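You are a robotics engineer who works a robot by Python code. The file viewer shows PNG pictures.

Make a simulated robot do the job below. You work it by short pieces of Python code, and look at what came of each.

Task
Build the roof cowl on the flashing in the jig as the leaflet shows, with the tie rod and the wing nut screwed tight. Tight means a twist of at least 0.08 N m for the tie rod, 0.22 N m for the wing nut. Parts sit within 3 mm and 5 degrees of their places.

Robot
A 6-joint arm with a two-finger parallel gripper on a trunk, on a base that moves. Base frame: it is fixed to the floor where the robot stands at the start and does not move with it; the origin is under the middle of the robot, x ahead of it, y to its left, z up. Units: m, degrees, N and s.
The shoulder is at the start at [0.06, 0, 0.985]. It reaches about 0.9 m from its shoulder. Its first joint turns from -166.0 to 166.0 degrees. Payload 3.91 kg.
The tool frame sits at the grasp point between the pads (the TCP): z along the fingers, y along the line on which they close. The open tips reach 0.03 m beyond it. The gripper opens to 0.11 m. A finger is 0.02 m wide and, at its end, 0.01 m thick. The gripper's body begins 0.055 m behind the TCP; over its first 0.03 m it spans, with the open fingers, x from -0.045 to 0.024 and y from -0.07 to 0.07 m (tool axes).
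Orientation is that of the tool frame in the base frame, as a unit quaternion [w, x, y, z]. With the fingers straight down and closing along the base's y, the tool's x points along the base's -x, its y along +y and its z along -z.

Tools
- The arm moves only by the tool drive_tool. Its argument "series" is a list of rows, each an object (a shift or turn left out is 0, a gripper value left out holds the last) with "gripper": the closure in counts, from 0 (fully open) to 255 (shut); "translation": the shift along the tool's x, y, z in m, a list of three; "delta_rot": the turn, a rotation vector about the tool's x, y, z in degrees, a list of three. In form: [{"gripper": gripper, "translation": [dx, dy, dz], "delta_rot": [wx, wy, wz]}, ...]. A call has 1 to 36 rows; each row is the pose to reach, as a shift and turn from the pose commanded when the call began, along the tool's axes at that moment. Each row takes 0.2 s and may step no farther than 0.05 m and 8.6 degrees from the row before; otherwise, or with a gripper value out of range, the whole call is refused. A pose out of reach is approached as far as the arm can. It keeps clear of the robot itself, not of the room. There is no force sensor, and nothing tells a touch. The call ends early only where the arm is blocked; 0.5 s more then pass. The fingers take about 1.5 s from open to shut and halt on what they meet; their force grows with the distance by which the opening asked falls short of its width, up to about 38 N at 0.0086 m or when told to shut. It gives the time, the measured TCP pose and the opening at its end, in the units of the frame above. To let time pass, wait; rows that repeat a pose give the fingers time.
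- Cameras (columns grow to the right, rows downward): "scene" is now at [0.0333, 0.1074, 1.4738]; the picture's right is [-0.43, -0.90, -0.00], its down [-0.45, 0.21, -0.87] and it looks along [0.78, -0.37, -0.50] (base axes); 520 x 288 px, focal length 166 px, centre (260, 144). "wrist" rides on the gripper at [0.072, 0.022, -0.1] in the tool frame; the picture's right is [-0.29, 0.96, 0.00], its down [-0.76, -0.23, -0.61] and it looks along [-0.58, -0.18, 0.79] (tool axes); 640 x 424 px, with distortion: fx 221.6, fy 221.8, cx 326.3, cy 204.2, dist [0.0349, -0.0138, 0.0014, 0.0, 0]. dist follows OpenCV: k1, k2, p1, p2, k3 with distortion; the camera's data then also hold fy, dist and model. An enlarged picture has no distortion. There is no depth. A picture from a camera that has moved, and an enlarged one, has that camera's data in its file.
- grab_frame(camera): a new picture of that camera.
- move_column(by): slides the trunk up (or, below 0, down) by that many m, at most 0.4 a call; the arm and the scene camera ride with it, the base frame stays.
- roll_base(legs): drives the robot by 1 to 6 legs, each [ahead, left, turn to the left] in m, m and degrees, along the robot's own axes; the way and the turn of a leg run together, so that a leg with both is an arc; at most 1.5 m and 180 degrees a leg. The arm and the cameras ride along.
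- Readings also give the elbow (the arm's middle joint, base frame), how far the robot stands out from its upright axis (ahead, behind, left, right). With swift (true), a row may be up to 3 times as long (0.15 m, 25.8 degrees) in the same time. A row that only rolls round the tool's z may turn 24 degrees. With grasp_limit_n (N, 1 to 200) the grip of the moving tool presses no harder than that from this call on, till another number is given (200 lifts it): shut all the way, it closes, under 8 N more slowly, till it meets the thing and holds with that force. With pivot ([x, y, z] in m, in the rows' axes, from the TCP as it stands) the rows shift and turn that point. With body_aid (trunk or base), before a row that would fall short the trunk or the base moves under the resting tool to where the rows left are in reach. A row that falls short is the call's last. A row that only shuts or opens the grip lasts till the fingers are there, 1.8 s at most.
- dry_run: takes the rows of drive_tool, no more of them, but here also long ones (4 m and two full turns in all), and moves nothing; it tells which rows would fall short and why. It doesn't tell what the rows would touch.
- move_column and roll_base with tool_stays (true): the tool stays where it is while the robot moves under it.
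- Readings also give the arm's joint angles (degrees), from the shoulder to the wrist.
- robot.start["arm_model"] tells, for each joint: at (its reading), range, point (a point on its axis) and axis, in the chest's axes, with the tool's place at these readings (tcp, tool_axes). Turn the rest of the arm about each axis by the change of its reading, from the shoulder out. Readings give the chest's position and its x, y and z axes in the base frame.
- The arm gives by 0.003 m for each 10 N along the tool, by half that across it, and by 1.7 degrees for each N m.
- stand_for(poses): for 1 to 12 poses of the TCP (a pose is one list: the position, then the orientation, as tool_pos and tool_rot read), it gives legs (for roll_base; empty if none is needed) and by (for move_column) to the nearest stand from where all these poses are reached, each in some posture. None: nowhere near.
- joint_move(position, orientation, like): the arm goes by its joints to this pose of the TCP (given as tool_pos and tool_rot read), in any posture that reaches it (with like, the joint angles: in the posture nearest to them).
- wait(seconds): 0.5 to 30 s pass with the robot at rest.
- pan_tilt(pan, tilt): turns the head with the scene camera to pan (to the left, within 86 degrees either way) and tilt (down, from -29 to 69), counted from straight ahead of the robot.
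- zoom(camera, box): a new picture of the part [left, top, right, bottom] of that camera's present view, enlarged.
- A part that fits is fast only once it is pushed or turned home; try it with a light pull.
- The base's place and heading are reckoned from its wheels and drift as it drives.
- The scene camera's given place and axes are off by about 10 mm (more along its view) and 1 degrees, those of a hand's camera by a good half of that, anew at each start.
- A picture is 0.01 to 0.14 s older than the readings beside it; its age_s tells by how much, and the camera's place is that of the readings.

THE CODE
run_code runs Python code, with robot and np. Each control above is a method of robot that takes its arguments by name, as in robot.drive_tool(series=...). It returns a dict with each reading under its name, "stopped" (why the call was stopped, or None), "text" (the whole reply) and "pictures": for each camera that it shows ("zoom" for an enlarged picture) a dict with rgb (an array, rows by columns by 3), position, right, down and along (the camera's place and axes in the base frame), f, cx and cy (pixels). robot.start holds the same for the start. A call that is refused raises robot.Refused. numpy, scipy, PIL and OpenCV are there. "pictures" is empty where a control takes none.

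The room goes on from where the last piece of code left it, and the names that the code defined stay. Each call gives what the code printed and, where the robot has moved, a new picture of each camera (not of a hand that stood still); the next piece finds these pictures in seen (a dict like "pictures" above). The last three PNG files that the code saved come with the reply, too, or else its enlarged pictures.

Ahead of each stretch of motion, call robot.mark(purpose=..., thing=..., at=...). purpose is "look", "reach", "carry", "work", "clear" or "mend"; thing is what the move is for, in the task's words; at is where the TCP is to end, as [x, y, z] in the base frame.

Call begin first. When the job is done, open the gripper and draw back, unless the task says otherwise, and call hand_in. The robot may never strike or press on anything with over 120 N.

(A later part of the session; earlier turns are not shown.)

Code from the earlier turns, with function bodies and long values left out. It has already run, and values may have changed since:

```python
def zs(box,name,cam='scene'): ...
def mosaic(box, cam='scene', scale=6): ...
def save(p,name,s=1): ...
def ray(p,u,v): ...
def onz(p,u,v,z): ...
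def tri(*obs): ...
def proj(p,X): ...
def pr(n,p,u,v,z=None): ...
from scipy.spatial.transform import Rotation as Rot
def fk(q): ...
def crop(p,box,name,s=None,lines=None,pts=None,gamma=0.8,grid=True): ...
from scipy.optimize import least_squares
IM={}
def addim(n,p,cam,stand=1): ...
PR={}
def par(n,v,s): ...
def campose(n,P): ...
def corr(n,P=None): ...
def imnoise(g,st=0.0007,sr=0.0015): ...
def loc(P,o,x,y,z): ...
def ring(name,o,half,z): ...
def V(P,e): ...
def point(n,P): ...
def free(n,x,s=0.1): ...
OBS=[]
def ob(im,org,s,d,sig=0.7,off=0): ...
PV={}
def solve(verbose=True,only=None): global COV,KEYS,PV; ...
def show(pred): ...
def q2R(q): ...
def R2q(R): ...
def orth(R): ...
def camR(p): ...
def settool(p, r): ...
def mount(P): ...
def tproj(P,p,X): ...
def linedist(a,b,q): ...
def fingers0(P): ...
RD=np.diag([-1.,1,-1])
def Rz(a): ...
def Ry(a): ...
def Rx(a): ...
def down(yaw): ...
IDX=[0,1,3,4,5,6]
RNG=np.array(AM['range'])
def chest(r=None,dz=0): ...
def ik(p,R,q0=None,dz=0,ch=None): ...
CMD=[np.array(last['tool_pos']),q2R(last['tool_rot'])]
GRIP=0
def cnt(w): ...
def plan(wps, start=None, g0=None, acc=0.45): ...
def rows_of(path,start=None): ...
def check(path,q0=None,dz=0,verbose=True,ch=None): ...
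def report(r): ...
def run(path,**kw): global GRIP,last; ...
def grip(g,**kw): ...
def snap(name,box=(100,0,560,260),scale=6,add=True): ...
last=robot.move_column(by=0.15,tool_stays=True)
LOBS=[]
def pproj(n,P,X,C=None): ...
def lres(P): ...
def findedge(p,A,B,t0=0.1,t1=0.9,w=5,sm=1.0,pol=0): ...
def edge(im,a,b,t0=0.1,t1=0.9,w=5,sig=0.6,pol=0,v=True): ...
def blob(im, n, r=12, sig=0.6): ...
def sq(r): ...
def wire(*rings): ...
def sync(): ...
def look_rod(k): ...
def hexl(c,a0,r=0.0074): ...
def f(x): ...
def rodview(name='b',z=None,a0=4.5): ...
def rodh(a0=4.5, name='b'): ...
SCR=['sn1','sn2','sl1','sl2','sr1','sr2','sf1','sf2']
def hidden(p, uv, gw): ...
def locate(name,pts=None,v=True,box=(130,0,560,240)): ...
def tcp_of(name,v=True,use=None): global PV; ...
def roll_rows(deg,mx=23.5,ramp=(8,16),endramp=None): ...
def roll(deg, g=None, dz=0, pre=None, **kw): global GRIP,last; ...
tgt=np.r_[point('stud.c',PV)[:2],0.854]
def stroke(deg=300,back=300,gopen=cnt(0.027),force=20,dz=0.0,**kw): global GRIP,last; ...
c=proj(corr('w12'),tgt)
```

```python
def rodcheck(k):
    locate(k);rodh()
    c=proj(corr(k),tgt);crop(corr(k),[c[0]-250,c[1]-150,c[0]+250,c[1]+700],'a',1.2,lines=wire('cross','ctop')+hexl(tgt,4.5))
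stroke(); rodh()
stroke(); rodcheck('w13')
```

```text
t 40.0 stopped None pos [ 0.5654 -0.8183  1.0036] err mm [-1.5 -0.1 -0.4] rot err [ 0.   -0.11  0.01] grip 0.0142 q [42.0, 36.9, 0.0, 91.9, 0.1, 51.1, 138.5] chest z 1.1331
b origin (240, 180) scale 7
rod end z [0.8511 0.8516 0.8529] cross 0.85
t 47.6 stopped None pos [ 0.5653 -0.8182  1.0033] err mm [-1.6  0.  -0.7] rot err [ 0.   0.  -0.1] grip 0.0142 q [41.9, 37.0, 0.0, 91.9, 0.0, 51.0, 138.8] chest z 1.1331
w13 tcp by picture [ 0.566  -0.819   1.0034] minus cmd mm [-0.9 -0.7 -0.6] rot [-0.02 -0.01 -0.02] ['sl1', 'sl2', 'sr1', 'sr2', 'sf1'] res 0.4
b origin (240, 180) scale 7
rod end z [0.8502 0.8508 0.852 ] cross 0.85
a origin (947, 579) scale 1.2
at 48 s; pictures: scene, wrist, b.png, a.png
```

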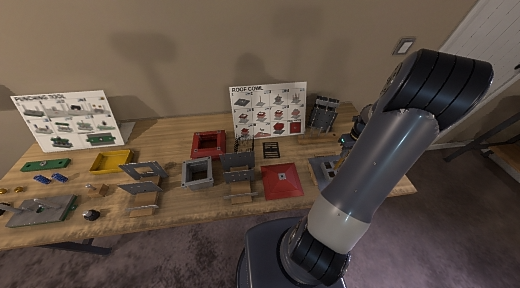

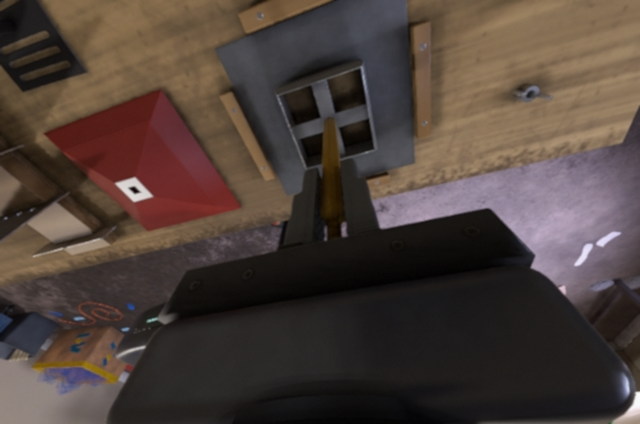

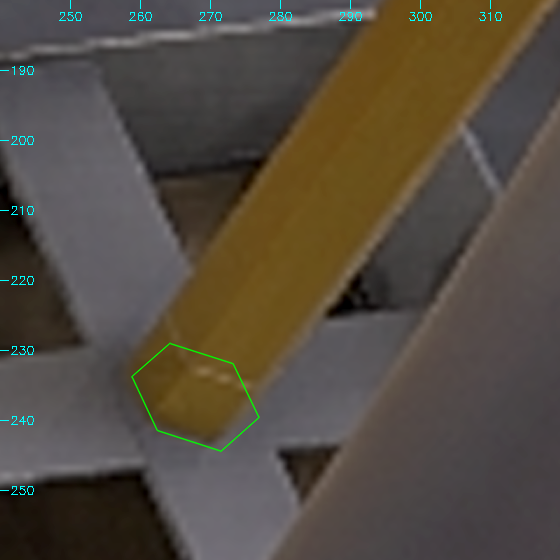

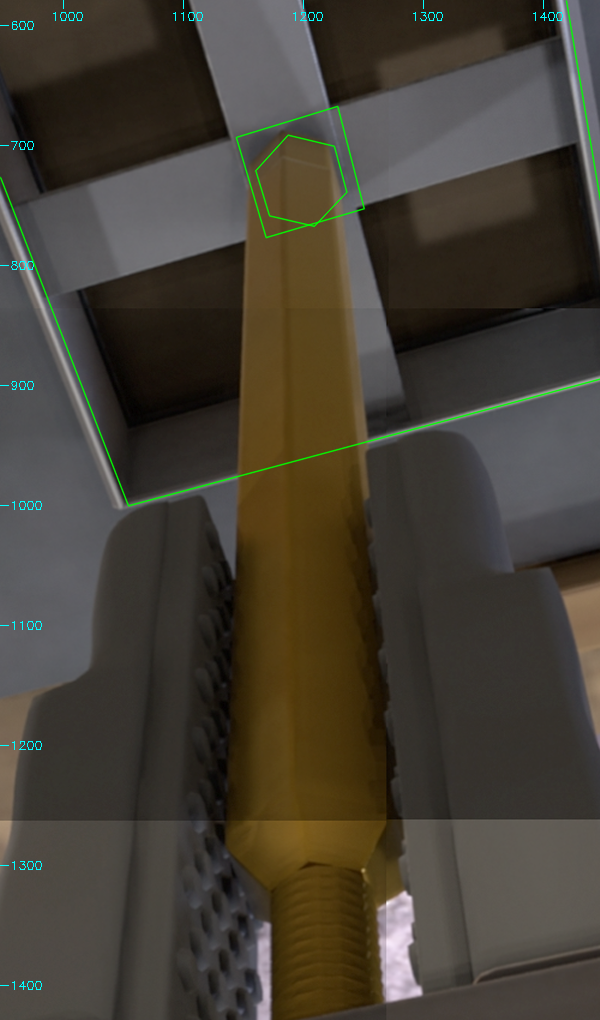

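```python
stroke(); rodcheck('w14')
```

```text
t 55.8 stopped None pos [ 0.5641 -0.8196  1.0056] err mm [-2.8 -1.4  1.6] rot err [-0.    0.11  0.24] grip 0.0142 q [41.9, 36.9, 0.0, 91.8, -0.1, 51.2, 138.4] chest z 1.1331
w14 tcp by picture [ 0.5662 -0.8199  1.0041] minus cmd mm [-0.7 -1.7  0.1] rot [-0.01  0.07  0.3 ] ['sl1', 'sl2', 'sr1', 'sr2', 'sf1'] res 0.5
b origin (240, 180) scale 7
rod end z [0.8505 0.85   0.851 ] cross 0.85
a origin (943, 579) scale 1.2
at 56 s; pictures: scene, wrist, b.png, a.png
```

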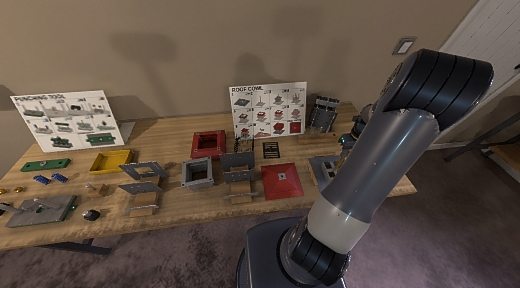

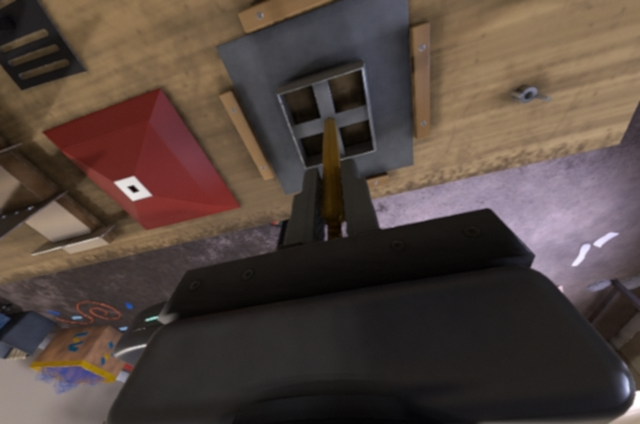

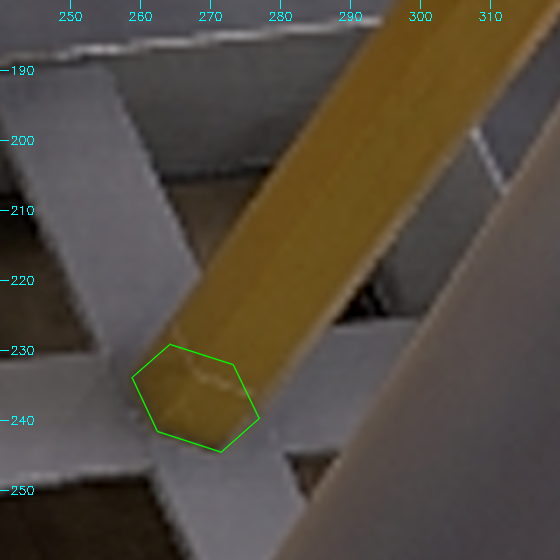

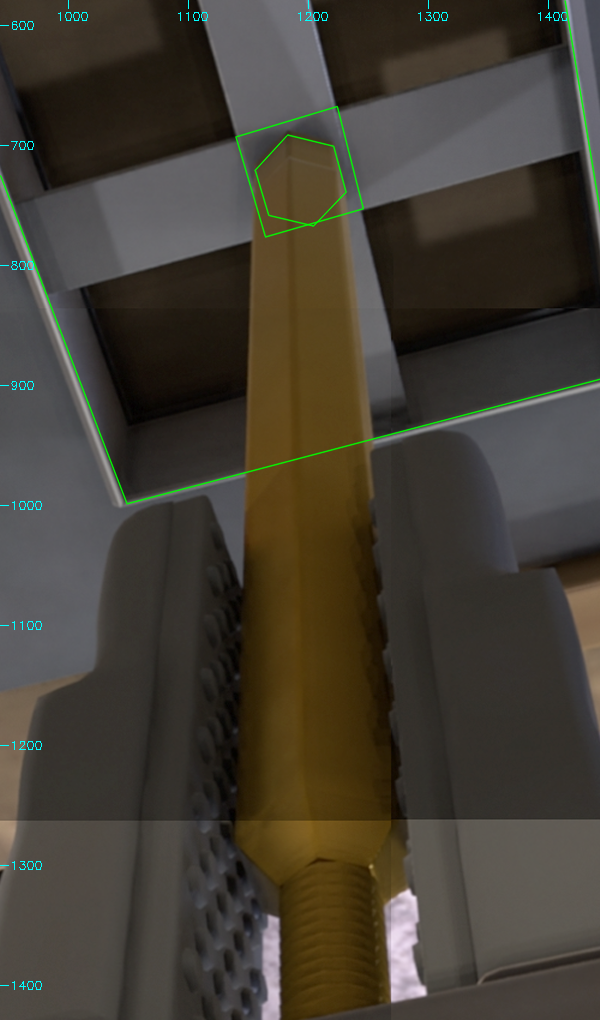

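```python
roll(28); rodcheck('w15')
c=proj(corr('w15'),tgt);crop(corr('w15'),[c[0]-100,c[1]-100,c[0]+100,c[1]+100],'c',4,lines=wire('cross')+hexl(np.r_[tgt[:2],0.85],4.5))
```

```text
t 57.0 stopped None pos [ 0.5637 -0.8195  1.0058] err mm [-3.2 -1.3  1.8] rot err [-0.11  0.02 -0.01] grip 0.0132 q [42.0, 36.9, 0.0, 91.9, -0.1, 51.2, 166.7] chest z 1.1332
w15 tcp by picture [ 0.5656 -0.8197  1.0044] minus cmd mm [-1.3 -1.5  0.4] rot [-0.09  0.01 -0.09] ['sn2', 'sl1', 'sr2', 'sf1'] res 0.2
b origin (240, 180) scale 7
rod end z [0.8504 0.85   0.8511] cross 0.85
a origin (942, 577) scale 1.2
c origin (1092, 627) scale 4
at 57 s; pictures: scene, wrist, b.png, a.png, c.png
```

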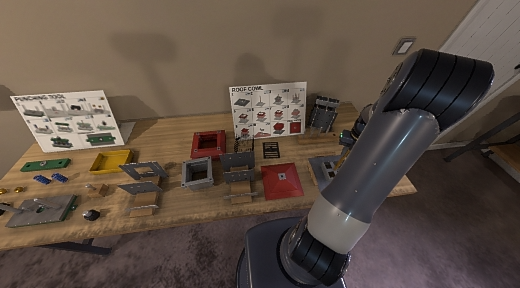

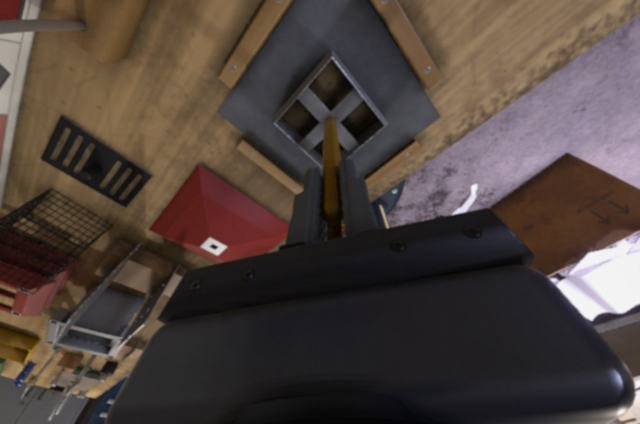

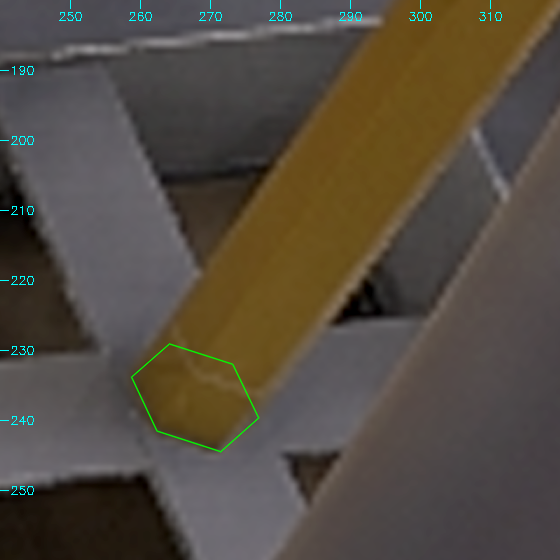

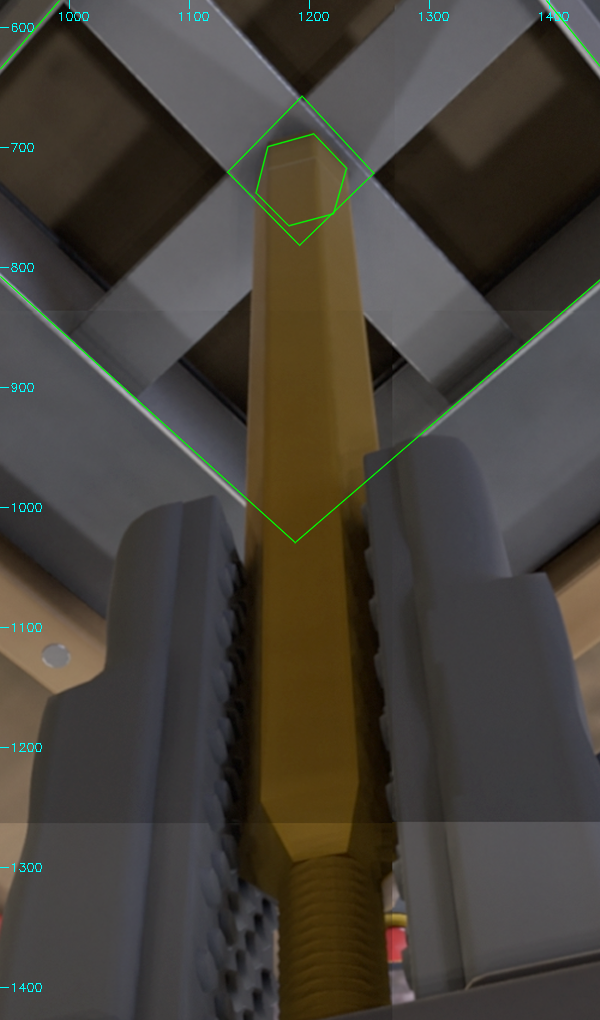

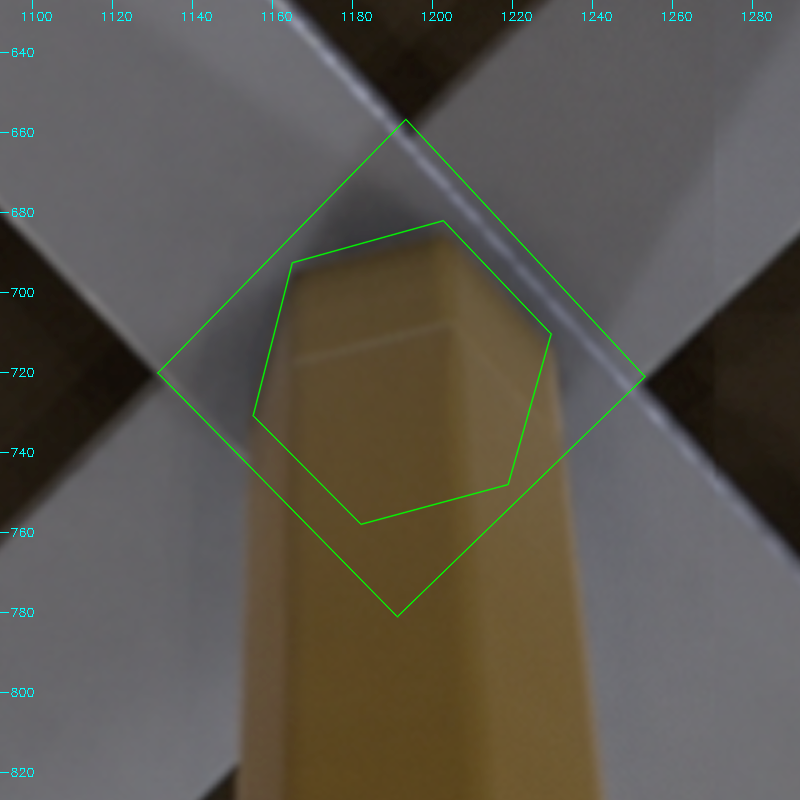

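```python
solve(False); show(lambda k:'_' not in k and '#' not in k)
c0,c1,c3=corr('m0'),corr('m1'),corr('m3')
for n,a,b in[('tall L',(578,391),(343,495)),('tall R',(722,342),(592,472)),('mid L',(648,466),(365,621)),('mid R',(773,416),(588,597)),('small L',(683,604),(373,792)),('small R',(826,536),(618,763)),
  ('mesh fl',(553,323),(469,376)),('mesh fr',(634,309),(587,380)),('leaf TL',(453,116),(418,47)),('leaf TR',(747,57),(952,18)),('stove fl',(803,160),(1002,207)),('stove fr',(905,159),(1166,238)),('knob',(0,0),(708,480))]:
    print(n,tri((c0,*a),(c1,*b)))
for n,u,v in[('Lrack tall R',272,507),('Lrack mid R',300,614),('Lrack small R',348,780)]: print(n,[onz(c0,u,v,z) for z in(0.85,0.93,0.96)])
print('edge',onz(c1,1290,835,PV['zt']),onz(c1,900,866,PV['zt']),onz(corr('w3'),0,456,PV['zt']),onz(corr('w3'),1633,0,PV['zt']))
crop(corr('w15'),[300,0,2000,1200],'a',0.85,lines=wire('plate','ctop','cross'),pts=[point(n,PV) for n in SCR])
crop(corr('m3'),[300,50,560,330],'b',4)
```

```text
st0=-0.0034±0.0013, sr0=0.0031±0.0014, st1=-0.0019±0.0013, sr1=0.0083±0.0016, st2=0.0026±0.0014, sr2=-0.0018±0.0015, wt0=-0.0047±0.0002, wr0=0.0056±0.0011, wt1=0.0019±0.0004, wr1=0.0029±0.0011, wt2=-0.0101±0.0009, wr2=-0.0059±0.0012, b0x=-0.0009±0.0013, b0y=0.0050±0.0014, b0a=-0.0028±0.0016, zt=0.8184±0.0009, Fx=0.5655±0.0003, Fy=-0.8199±0.0003, Fa=0.0693±0.0016, Sx=0.5667±0.0012, Sy=-0.1538±0.0011, Sa=0.1685±0.0021, Lx=0.7560±0.0013, Ly=-0.1743±0.0011, La=0.0708±0.0021, Cx=0.5382±0.0006, Cy=-0.5474±0.0006, Ca=0.0714±0.0018, Kx=0.7900±0.1000, Ky=-0.8000±0.1000, Ka=0.0800±0.2000, Fp=0.1000±0.0001, Fc=0.0477±0.0002, Fc2=0.0444±0.0002, Fh1=0.0320±0.0005, Fh2=0.0399±0.0003, Fk=0.0083±0.0001, Fkh=0.0318±0.0004, Fst=0.0438±0.0005, Sh=0.0899±0.0004, Sp=0.0580±0.0002, So=0.0660±0.0002, Si=0.0494±0.0002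, St=0.0500±0.0002, Ssb=0.0658±0.0007, Slz=0.0750±0.0006, Sli=0.0407±0.0003, Lp=0.0580±0.0002, Lo=0.0877±0.0002, Li=0.0499±0.0002, Lf=0.0661±0.0003, Lh=0.0240±0.0002, Lrz=0.0179±0.0003, Co=0.0918±0.0002, Crz=0.0038±0.0003, Cb=0.0654±0.0002, Cbz=0.0219±0.0004, Ct=0.0160±0.0001, Ctz=0.0440±0.0003, Kz=0.0300±0.0300, tipz=0.0300±0.0005, padw=0.0096±0.0001, pady=0.0002±0.0003
tall L (array([ 0.6106, -0.2616,  0.9639]), [0.001113757095188752, 0.0011137570951889335])
tall R (array([ 0.6213, -0.4205,  0.9623]), [0.0003507364952884646, 0.0003507364952887951])
mid L (array([ 0.5285, -0.2789,  0.9397]), [0.0008127220129858127, 0.0008127220129857904])
mid R (array([ 0.5386, -0.4142,  0.9379]), [0.00036866622245134334, 0.00036866622245126116])
small L (array([ 0.4586, -0.2737,  0.8547]), [0.0017942715429291828, 0.0017942715429290436])
small R (array([ 0.4684, -0.4285,  0.8533]), [0.0002666319197456521, 0.0002666319197455254])
mesh fl (array([ 0.7702, -0.3304,  0.9198]), [0.0009752251036313774, 0.0009752251036312556])
mesh fr (array([ 0.7598, -0.4212,  0.919 ]), [0.00016981742612882675, 0.00016981742612888544])
leaf TL (array([ 0.9553, -0.3049,  1.0834]), [0.0003845762081260175, 0.0003845762081259096])
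leaf TR (array([ 0.982 , -0.7224,  1.084 ]), [0.0003948011702747642, 0.00039480117027487657])
stove fl (array([ 0.9172, -0.7821,  0.9574]), [0.00036825010437767846, 0.0003682501043772531])
stove fr (array([ 0.8633, -0.9037,  0.958 ]), [0.0004022766860866677, 0.00040227668608647514])
knob (array([ 0.0219, -0.1362,  1.5338]), [0.2563680985373099, 0.2563680985373101])
Lrack tall R [array([ 0.712 , -0.0141,  0.85  ]), array([0.6255, 0.0023, 0.93  ]), array([0.5931, 0.0085, 0.96  ])]
Lrack mid R [array([ 0.5865, -0.001 ,  0.85  ]), array([0.5161, 0.0138, 0.93  ]), array([0.4897, 0.0193, 0.96  ])]
Lrack small R [array([0.4395, 0.0116, 0.85  ]), array([0.3879, 0.0247, 0.93  ]), array([0.3686, 0.0296, 0.96  ])]
edge [ 0.4082 -0.8639  0.8184] [ 0.4031 -0.6048  0.8184] [ 0.432  -1.0759  0.8184] [ 0.3953 -0.562   0.8184]
a origin (300, 0) scale 0.85
b origin (300, 50) scale 4
at 57 s; pictures: a.png, b.png
```

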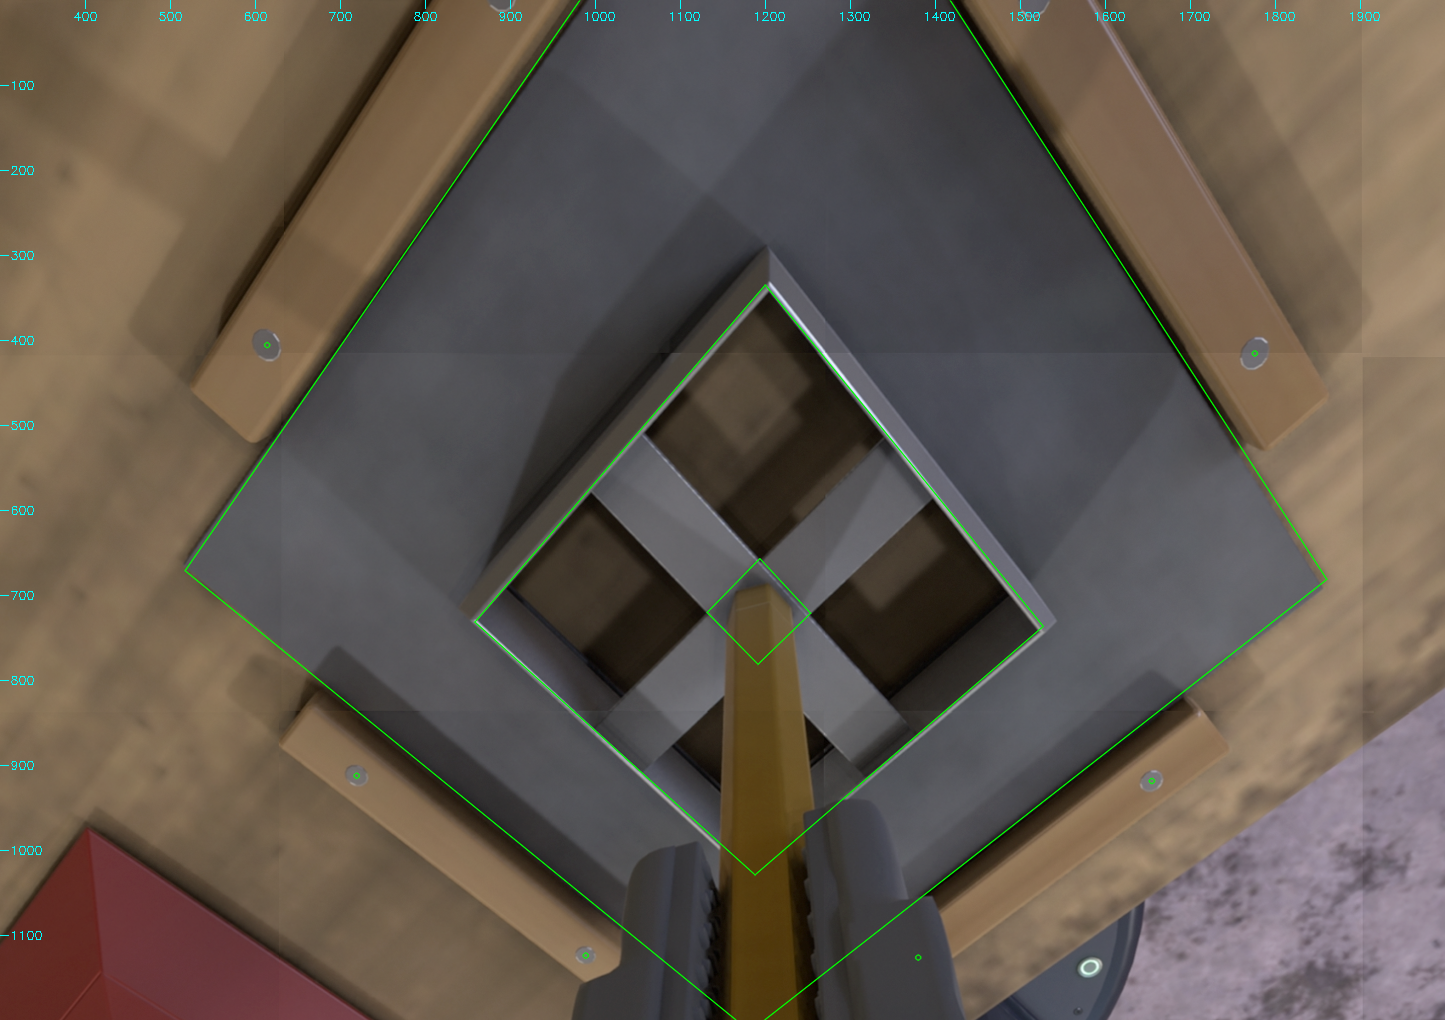

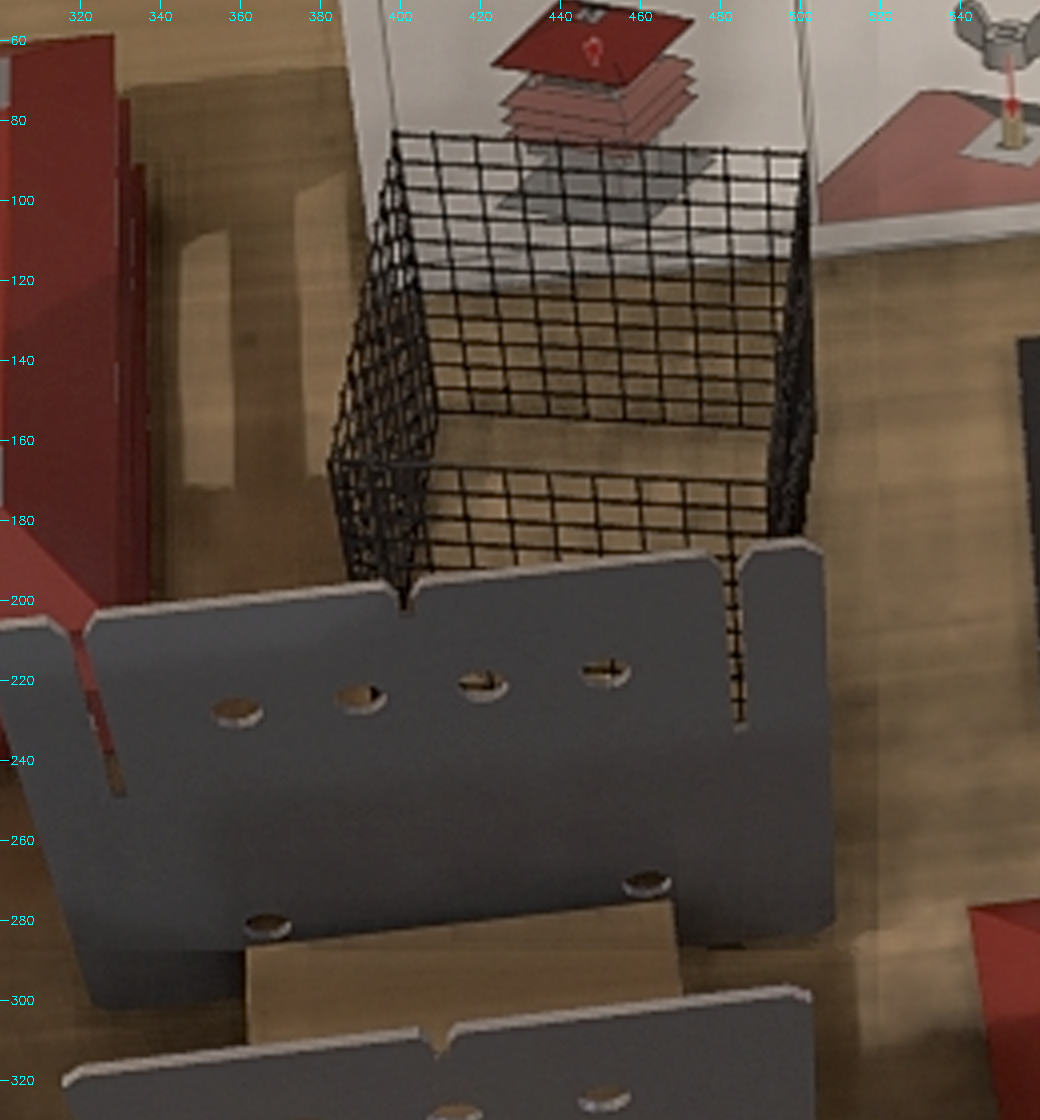

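```python
def tilt(az,el,flip=True):
    # tool pointing to azimuth az, el degrees below level, closing level, camera on top
    return Rz(az)@Ry(-(90-el))@Rz(180 if flip else 0)@RD
def iks(p,R,ch=None):
    out=[]
    c,Rc=ch or chest();w=np.array(p)-R[:,2]*0.205;wl=Rc.T@(w-c);q1=-np.degrees(np.arctan2(wl[1],wl[0]-0.06))
    for q5 in(-120,-40,40,120):
        for q6 in(-60,60):
            for q7 in(-120,0,120):
                q,ok=ik(p,R,[q1,45,0,90,q5,q6,q7],ch=ch)
                q[[4,6]]=(q[[4,6]]+180)%360-180
                if q[3]>-9 and abs(q[0]-q1)<20 and not any(np.abs(q-o).max()<2 for o,_ in out): out.append((q,all(RNG[i,0]<=q[i]<=RNG[i,1] for i in IDX) and np.linalg.norm(Rc@fk(q)[0]+c-p)<1e-3))
    return out
Sa=np.degrees(PV['Sa']);Aa=3.5
pS=loc(PV,'S',-0.037,0,0.030);RS=tilt(Sa,30)
A0=np.array([0.565,-0.820,PV['zt']+0.0015])
for n,p,R in[('pick',pS,RS),('pre',pS-RS[:,2]*0.1,RS),('lift',pS+[0,0,0.2],RS),('above',A0+Rz(Aa-90)@[-0.037,0,0.27],tilt(Aa-90,30)),('place',A0+Rz(Aa-90)@[-0.037,0,0.03],tilt(Aa-90,30))]:
    print(n,p,[(q.round(0),ok) for q,ok in iks(p,R)])
o,R=mount(PV)
for u,v in[(160,320),(535,265),(490,210),(185,270),(110,420),(635,390),(150,335),(560,290)]:
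    d=R@np.array([(u-326.3)/221.6,(v-204.2)/221.8,1]);print((u,v),o+d*(0.024-o[0])/d[0],o+d*(0.03-o[0])/d[0])
```

```text
pick [ 0.5302 -0.16    0.8484] [(array([ -65.,   70.,    0.,   95., -112.,   54.,  -16.]), np.True_), (array([-65.,  70.,   0.,  95.,  68., -54., 164.]), np.True_)]
pre [ 0.4448 -0.1745  0.8984] [(array([ -77.,   61.,    0.,  106., -100.,   57.,  -15.]), np.True_), (array([-77.,  61.,   0., 106.,  80., -57., 165.]), np.True_)]
lift [ 0.5302 -0.16    1.0484] [(array([-65.,  39.,   0., 103., -93.,  48., -45.]), np.True_), (array([-65.,  39.,   0., 103.,  87., -48., 135.]), np.True_)]
above [ 0.5627 -0.7831  1.0899] [(array([ 14.,  28.,   0., 112., -78.,  60., -47.]), np.True_), (array([ 14.,  28.,   0., 112., 102., -60., 133.]), np.True_)]
place [ 0.5627 -0.7831  0.8499] [(array([ 14.,  69.,   0., 104., -99.,  59.,  -8.]), np.True_), (array([ 14.,  69.,   0., 104.,  81., -59., 172.]), False)]
(160, 320) [ 0.024  -0.0523 -0.0753] [ 0.03   -0.0443 -0.0791]
(535, 265) [ 0.024   0.0529 -0.0769] [ 0.03    0.0491 -0.0805]
(490, 210) [ 0.024   0.0541 -0.0571] [ 0.03    0.0502 -0.0629]
(185, 270) [ 0.024  -0.0545 -0.056 ] [ 0.03   -0.0463 -0.0619]
(110, 420) [ 0.024  -0.0496 -0.0984] [ 0.03   -0.0419 -0.0996]
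(635, 390) [ 0.024   0.0513 -0.0994] [ 0.03    0.0477 -0.1005]
(150, 335) [ 0.024  -0.0527 -0.0797] [ 0.03   -0.0448 -0.083 ]
(560, 290) [ 0.024   0.0533 -0.0833] [ 0.03    0.0494 -0.0862]
at 57 s; pictures: none, as the robot has not moved
```

```python
def boxpts(x,y,z,st=0.008):
    g=[np.linspace(a,b,max(2,int(np.ceil((b-a)/st))+1)) for a,b in(x,y,z)]
    P=np.stack(np.meshgrid(*g,indexing='ij'),-1);m=np.zeros(P.shape[:3],bool);m[[0,-1]]=1;m[:,[0,-1]]=1;m[:,:,[0,-1]]=1
    return P[m]
def cylpts(r,z0,z1,st=0.012):
    return np.array([[r*np.cos(a),r*np.sin(a),z] for z in np.arange(z0,z1+1e-6,st) for a in np.arange(0,6.28,st/r)])
BODY=np.vstack([boxpts((-0.045,0.026),(-0.056,0.056),(-0.135,-0.055)),boxpts((0.02,0.105),(-0.025,0.065),(-0.15,-0.092)),cylpts(0.055,-0.26,-0.135)])
def handpts(w):
    h=w/2;P=[BODY]
    for s in(1,-1):
        for y,z,x in[((h,h+0.0105),(0.008,0.03),0.01),((h,h+0.018),(-0.055,0.008),0.01),((h,h+0.022),(-0.085,-0.05),0.016)]:
            q=boxpts((-x,x),y,z,0.004 if z[1]>0 else 0.008);q[:,1]*=s;P.append(q)
    return np.vstack(P)
ZT=PV['zt']
OB={ # name: centre x,y, angle, half x, half y, z0, z1
'table':(0.745,-0.3,4,0.365,0.9,ZT-0.04,ZT),'tall':(0.616,-0.341,4,0.003,0.083,ZT,0.966),'mid':(0.5335,-0.3465,4,0.003,0.071,ZT,0.942),'small':(0.4635,-0.351,4,0.003,0.08,ZT,0.857),'rackblk':(0.54,-0.348,4,0.11,0.05,ZT,0.845),
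'Lrack':(0.53,0.085,4,0.12,0.085,ZT,0.966),'louv':(0.756,-0.1743,4,0.088,0.088,ZT,ZT+0.072),'stack':(0.5667,-0.1538,9.7,0.066,0.066,ZT,ZT+0.09),'mesh':(0.72,-0.371,-6.5,0.046,0.046,ZT,0.92),
'leaf':(0.93,-0.517,4,0.05,0.21,0.9,1.085),'leaf2':(0.86,-0.517,4,0.04,0.21,ZT,0.94),'cap':(0.538,-0.547,4,0.092,0.092,ZT,ZT+0.022),'cap2':(0.538,-0.547,4,0.045,0.045,ZT,ZT+0.044),'grate':(0.715,-0.565,4,0.05,0.05,ZT,ZT+0.03),
'pins':(0.783,-0.772,4,0.005,0.073,ZT,0.93),'prack':(0.785,-0.80,4,0.023,0.125,ZT,0.854),'stove':(0.945,-0.868,-24,0.07,0.075,ZT,0.99),'tray':(0.72,-1.03,-15,0.08,0.08,ZT,ZT+0.03),
'rod':(0.565,-0.82,4,0.007,0.007,ZT,1.041),'collar':(0.565,-0.82,3.5,0.048,0.048,ZT,ZT+0.04),'jig':(0.565,-0.82,4,0.118,0.118,ZT,ZT+0.012)}
def boxdist(P,b):
    q=(P-[b[0],b[1],(b[5]+b[6])/2])@Rz(b[2]);d=np.abs(q)-[b[3],b[4],(b[6]-b[5])/2]
    return (np.linalg.norm(np.maximum(d,0),axis=1)+np.minimum(d.max(1),0)).min()
def clear(path,skip=(),held=None,lim=0.03,hand=True):
    best={}
    for i,(p,R,g) in enumerate(path):
        P=handpts(0.1103*(1-g/255) if held is None else held[0]) if hand else np.zeros((0,3))
        if held is not None and held[1] is not None: P=np.vstack([P,held[1]])
        P=P@R.T+p
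        for n,b in OB.items():
            if n in skip: continue
            d=boxdist(P,b)
            if d<best.get(n,(9,))[0]: best[n]=(round(float(d),4),i)
    print('clearance',{k:v for k,v in best.items() if v[0]<lim})
def jpath(q0,q1,g,n=30):
    c,Rc=chest();out=[]
    for t in np.linspace(0,1,n):
        p,R,_=fk(np.array(q0)*(1-t)+np.array(q1)*t);out.append((Rc@p+c,Rc@R,g))
    return out
up=CMD[0]+[0,0,0.10];qa,_=ik(up,CMD[1])
pre=pS-RS[:,2]*0.10+[0,0,0.10];qb,ok=ik(pre,RS,[-77,61,0,106,-100,57,-15]);print(qa,qb,ok,pre)
jp=jpath(qa,qb,0);clear(jp,lim=0.1);print(np.array([p for p,_,_ in jp])[::3])
path=plan([dict(p=pS-RS[:,2]*0.075,b=0.04),dict(p=pS)],start=(pre,RS),g0=0);clear(path);check(path,qb);
```

```text
[ 41.8347  27.704    0.      85.5842   0.0318  66.6869 166.7241] [-76.7935  44.0051   0.     109.9443 -91.7194  55.3768 -30.4584] True [ 0.4448 -0.1745  0.9984]
clearance {'tall': (-0.0025, 18), 'mid': (0.0119, 24), 'Lrack': (0.097, 29), 'stack': (0.0677, 28), 'mesh': (0.0563, 17), 'rod': (0.0241, 2)}
[[ 0.5669 -0.8182  1.104 ]
 [ 0.5912 -0.7605  1.0808]
 [ 0.6096 -0.7024  1.063 ]
 [ 0.6232 -0.6426  1.0496]
 [ 0.6318 -0.5791  1.0397]
 [ 0.633  -0.5106  1.0321]
 [ 0.6237 -0.4369  1.0259]
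 [ 0.5997 -0.3599  1.0199]
 [ 0.5579 -0.2836  1.0131]
 [ 0.4965 -0.2139  1.0049]]
clearance {'table': (0.0063, 6), 'small': (0.0288, 5), 'stack': (-0.0109, 6)}
rows 7 bad [] end q [ -65.   70.    0.   95. -112.   54.  -16.] max step [4. 7. 0. 4. 4. 1. 6.]
at 57 s; pictures: none, as the robot has not moved
```

```python
up=CMD[0]+[0,0,0.125];qa,_=ik(up,CMD[1])
pre=pS-RS[:,2]*0.10+[0,0,0.19];qb,ok=ik(pre,RS,[-77,61,0,106,-100,57,-15]);print(qa,qb,ok,pre)
jp=jpath(qa,qb,0);clear(jp,lim=0.12)
robot.mark(purpose='clear',thing='tie rod',at=[float(x) for x in up])
path=[(CMD[0].copy(),CMD[1].copy(),cnt(0.035))]+plan([dict(p=up,g=0)],g0=cnt(0.035))
run(path,grasp_limit_n=200)
def jmove(p,R,like):
    global last
    last=robot.joint_move(position=[float(x) for x in p],orientation=R2q(R),like=[float(x) for x in like])
    CMD[0]=np.array(p,float);CMD[1]=R.copy();report(last)
    if last['stopped']: print(last['text']);raise RuntimeError('stopped')
robot.mark(purpose='reach',thing='stack',at=[float(x) for x in pS])
jmove(pre,RS,qb)
path=plan([dict(p=pS-RS[:,2]*0.075+[0,0,0.005])]);clear(path);check(path)
run(path)
snap('w16',(130,0,560,260)); crop(corr('w16'),[0,0,2580,1560],'a',0.58,lines=wire('sout','sin','sbot','lflat','lrim3'))
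m9=mosaic([170,110,380,200]); addim('m9',m9,'s'); m9['grp']='m4'; crop(corr('m9'),[0,0,1260,540],'b',1.2,lines=wire('plate','ctop','crim','sout','lflat'))
```

```text
[ 41.8361  25.9525   0.      83.3904   0.031   70.6323 166.7251] [-76.803   29.7038   0.     109.3437 -81.5405  56.2646 -48.4621] True [ 0.4448 -0.1745  1.0884]
clearance {'tall': (0.0561, 19), 'mid': (0.0824, 22), 'mesh': (0.1113, 17), 'rod': (0.053, 2)}
t 59.9 stopped None pos [ 0.5663 -0.8193  1.1295] err mm [-0.6 -1.1  0.5] rot err [-0.25 -0.06 -0.01] grip 0.1098 q [41.8, 25.7, 0.0, 83.9, -0.1, 70.2, 166.9] chest z 1.1331
t 65.5 stopped None pos [ 0.4448 -0.1747  1.0879] err mm [-0.  -0.2 -0.5] rot err [-0.02  0.02  0.01] grip 0.1098 q [-76.7, 29.8, 0.0, 109.4, -81.8, 56.2, -48.1] chest z 1.1344
clearance {'stack': (0.0049, 6)}
rows 7 bad [] end q [ -74.   63.    0.  104. -104.   56.  -15.] max step [1. 7. 0. 2. 5. 1. 8.]
t 67.4 stopped None pos [ 0.4666 -0.1717  0.8896] err mm [ 0.4 -0.8 -1.3] rot err [-0.01 -0.08  0.  ] grip 0.1098 q [-73.5, 63.0, 0.0, 103.6, -103.5, 56.0, -15.0] chest z 1.1344
a origin (0, 0) scale 0.58
b origin (0, 0) scale 1.2
at 67 s; pictures: scene, wrist, a.png, b.png
```

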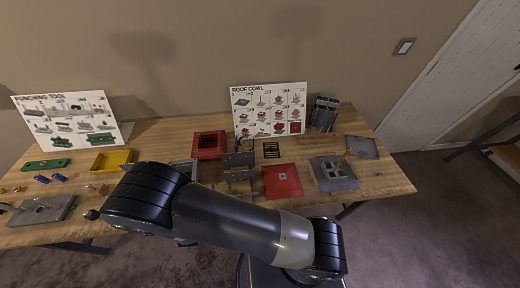

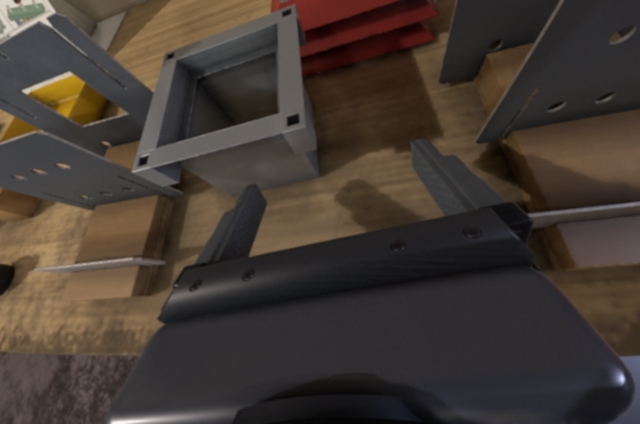

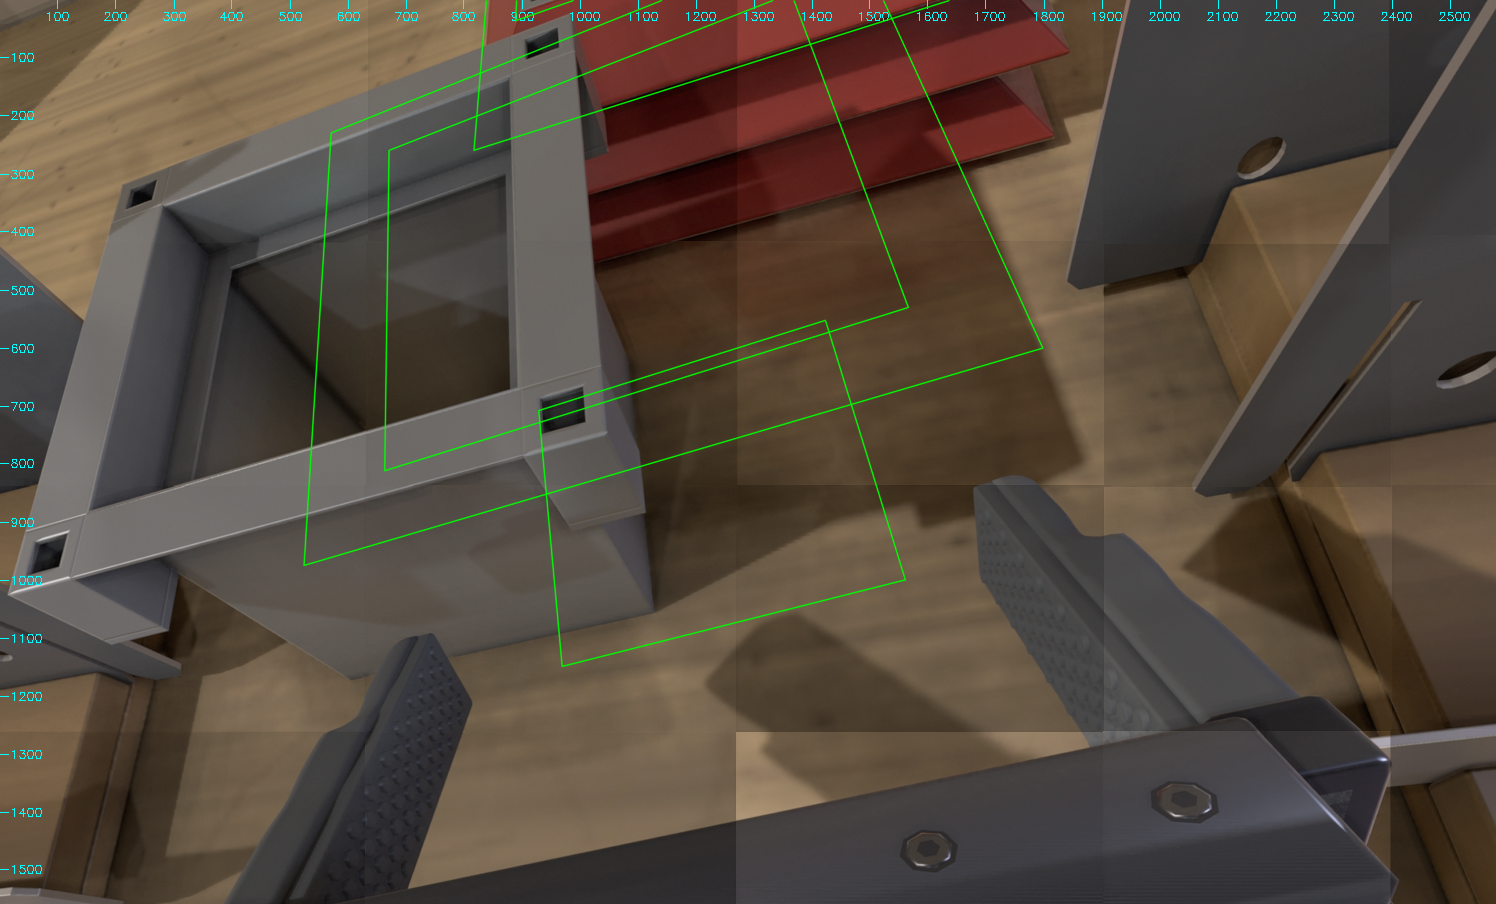

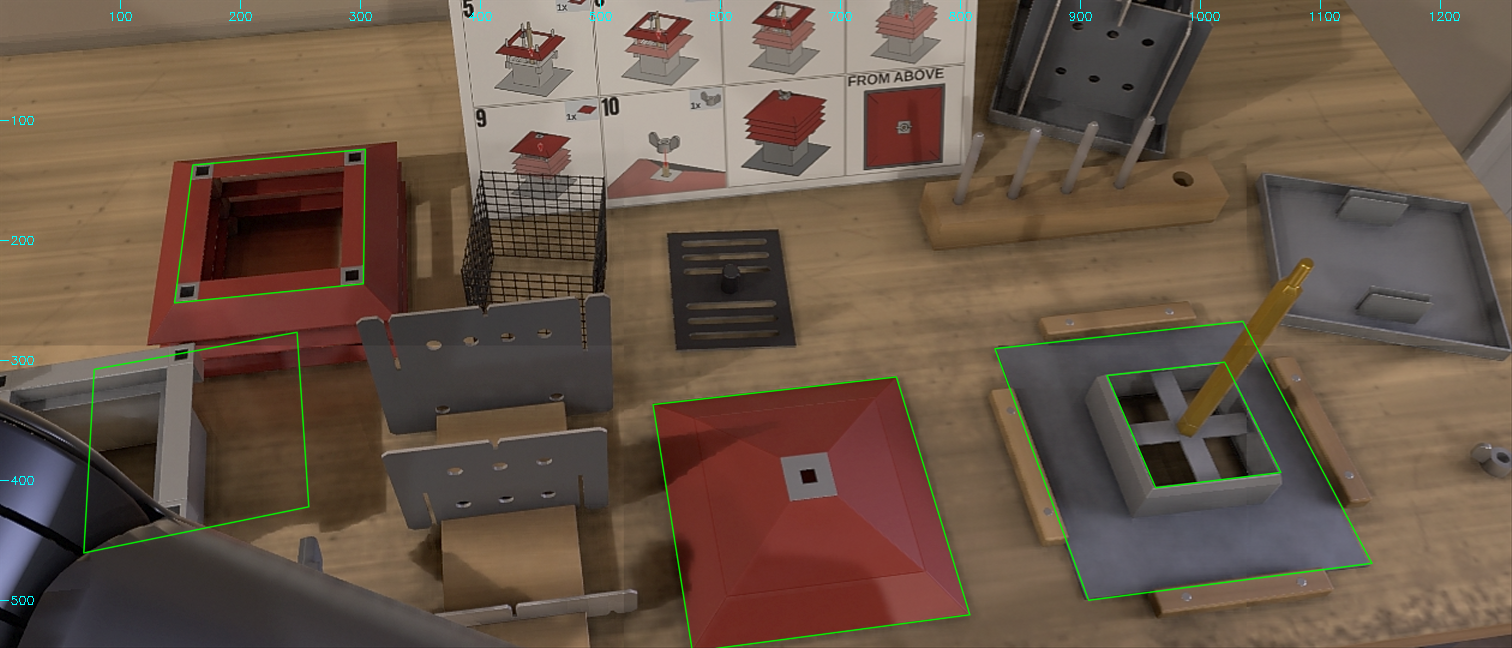

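```python
def newobj(o,x,y,a,s=0.05):
    par(o+'x',x,s);par(o+'y',y,s);par(o+'a',a,0.3)
def stackrings(o,z0=0):
    Z=lambda k:(lambda P:P[k]+z0)
    ring(o+'hole',o,'Sp',Z('Sh'));ring(o+'out',o,'So',Z('Sh'));ring(o+'in',o,'Si',Z('Sh'));ring(o+'sb',o,'So',Z('Ssb'));ring(o+'bot',o,'St',z0);ring(o+'li',o,'Sli',Z('Slz'))
newobj('S2',0.56,-0.08,0.17);stackrings('S2')
ob('w16',(0,0),0.58,{'S2hole.fl':(143,194),'S2hole.fr':(542,43),'S2hole.nl':(49,553),'S2hole.nr':(563,409),'S2out.nl':(8,594),'S2out.nr':(607,433),'S2bot.nr':(654,611),'S2bot.nl':(352,679),'S2in.nl':(88,513),'S2in.nr':(517,387),'S2in.fl':(162,206),'S2sb.nr':(645,513),
  'lrim2.nr':(1070,51),'lrim1.nr':(1054,135)},2)
solve()
for a,b in sq('S2out'): edge('w16',a,b,0.15,0.85,w=5,sig=1)
solve();show(lambda k:k[:2]=='S2' or k in('zt','Lx','Ly','La'))
c16=corr('w16')
m10=mosaic([80,130,250,240]); addim('m10',m10,'s'); m10['grp']='m4'
crop(corr('m10'),[0,0,1020,660],'b',1.3,lines=wire('S2out','lflat'))
w16b=mosaic([0,0,330,330],'wrist',4);settool(w16b,last);addim('w16b',w16b,'w');w16b['grp']='w16'
crop(corr('w16b'),[0,0,1320,1320],'a',0.9,lines=wire('S2out','S2bot'))
```

```text
rms 0.5389439726627046
  w16 S2out.fl-S2out.fr off -0.1 inl 1.00 str 9.6 True
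  w16 S2out.fr-S2out.nr off -0.1 inl 0.70 str 20.5 True
  w16 S2out.nr-S2out.nl off -0.5 inl 1.00 str 30.3 True
  w16 S2out.nl-S2out.fl off -2.7 inl 0.82 str 24.6 True
rms 0.5457298463469418
zt=0.8192±0.0007, Lx=0.7568±0.0008, Ly=-0.1758±0.0005, La=0.0699±0.0018, S2x=0.5661±0.0006, S2y=-0.0846±0.0005, S2a=0.1268±0.0017
b origin (0, 0) scale 1.3
a origin (0, 0) scale 0.9
at 67 s; pictures: b.png, a.png
```

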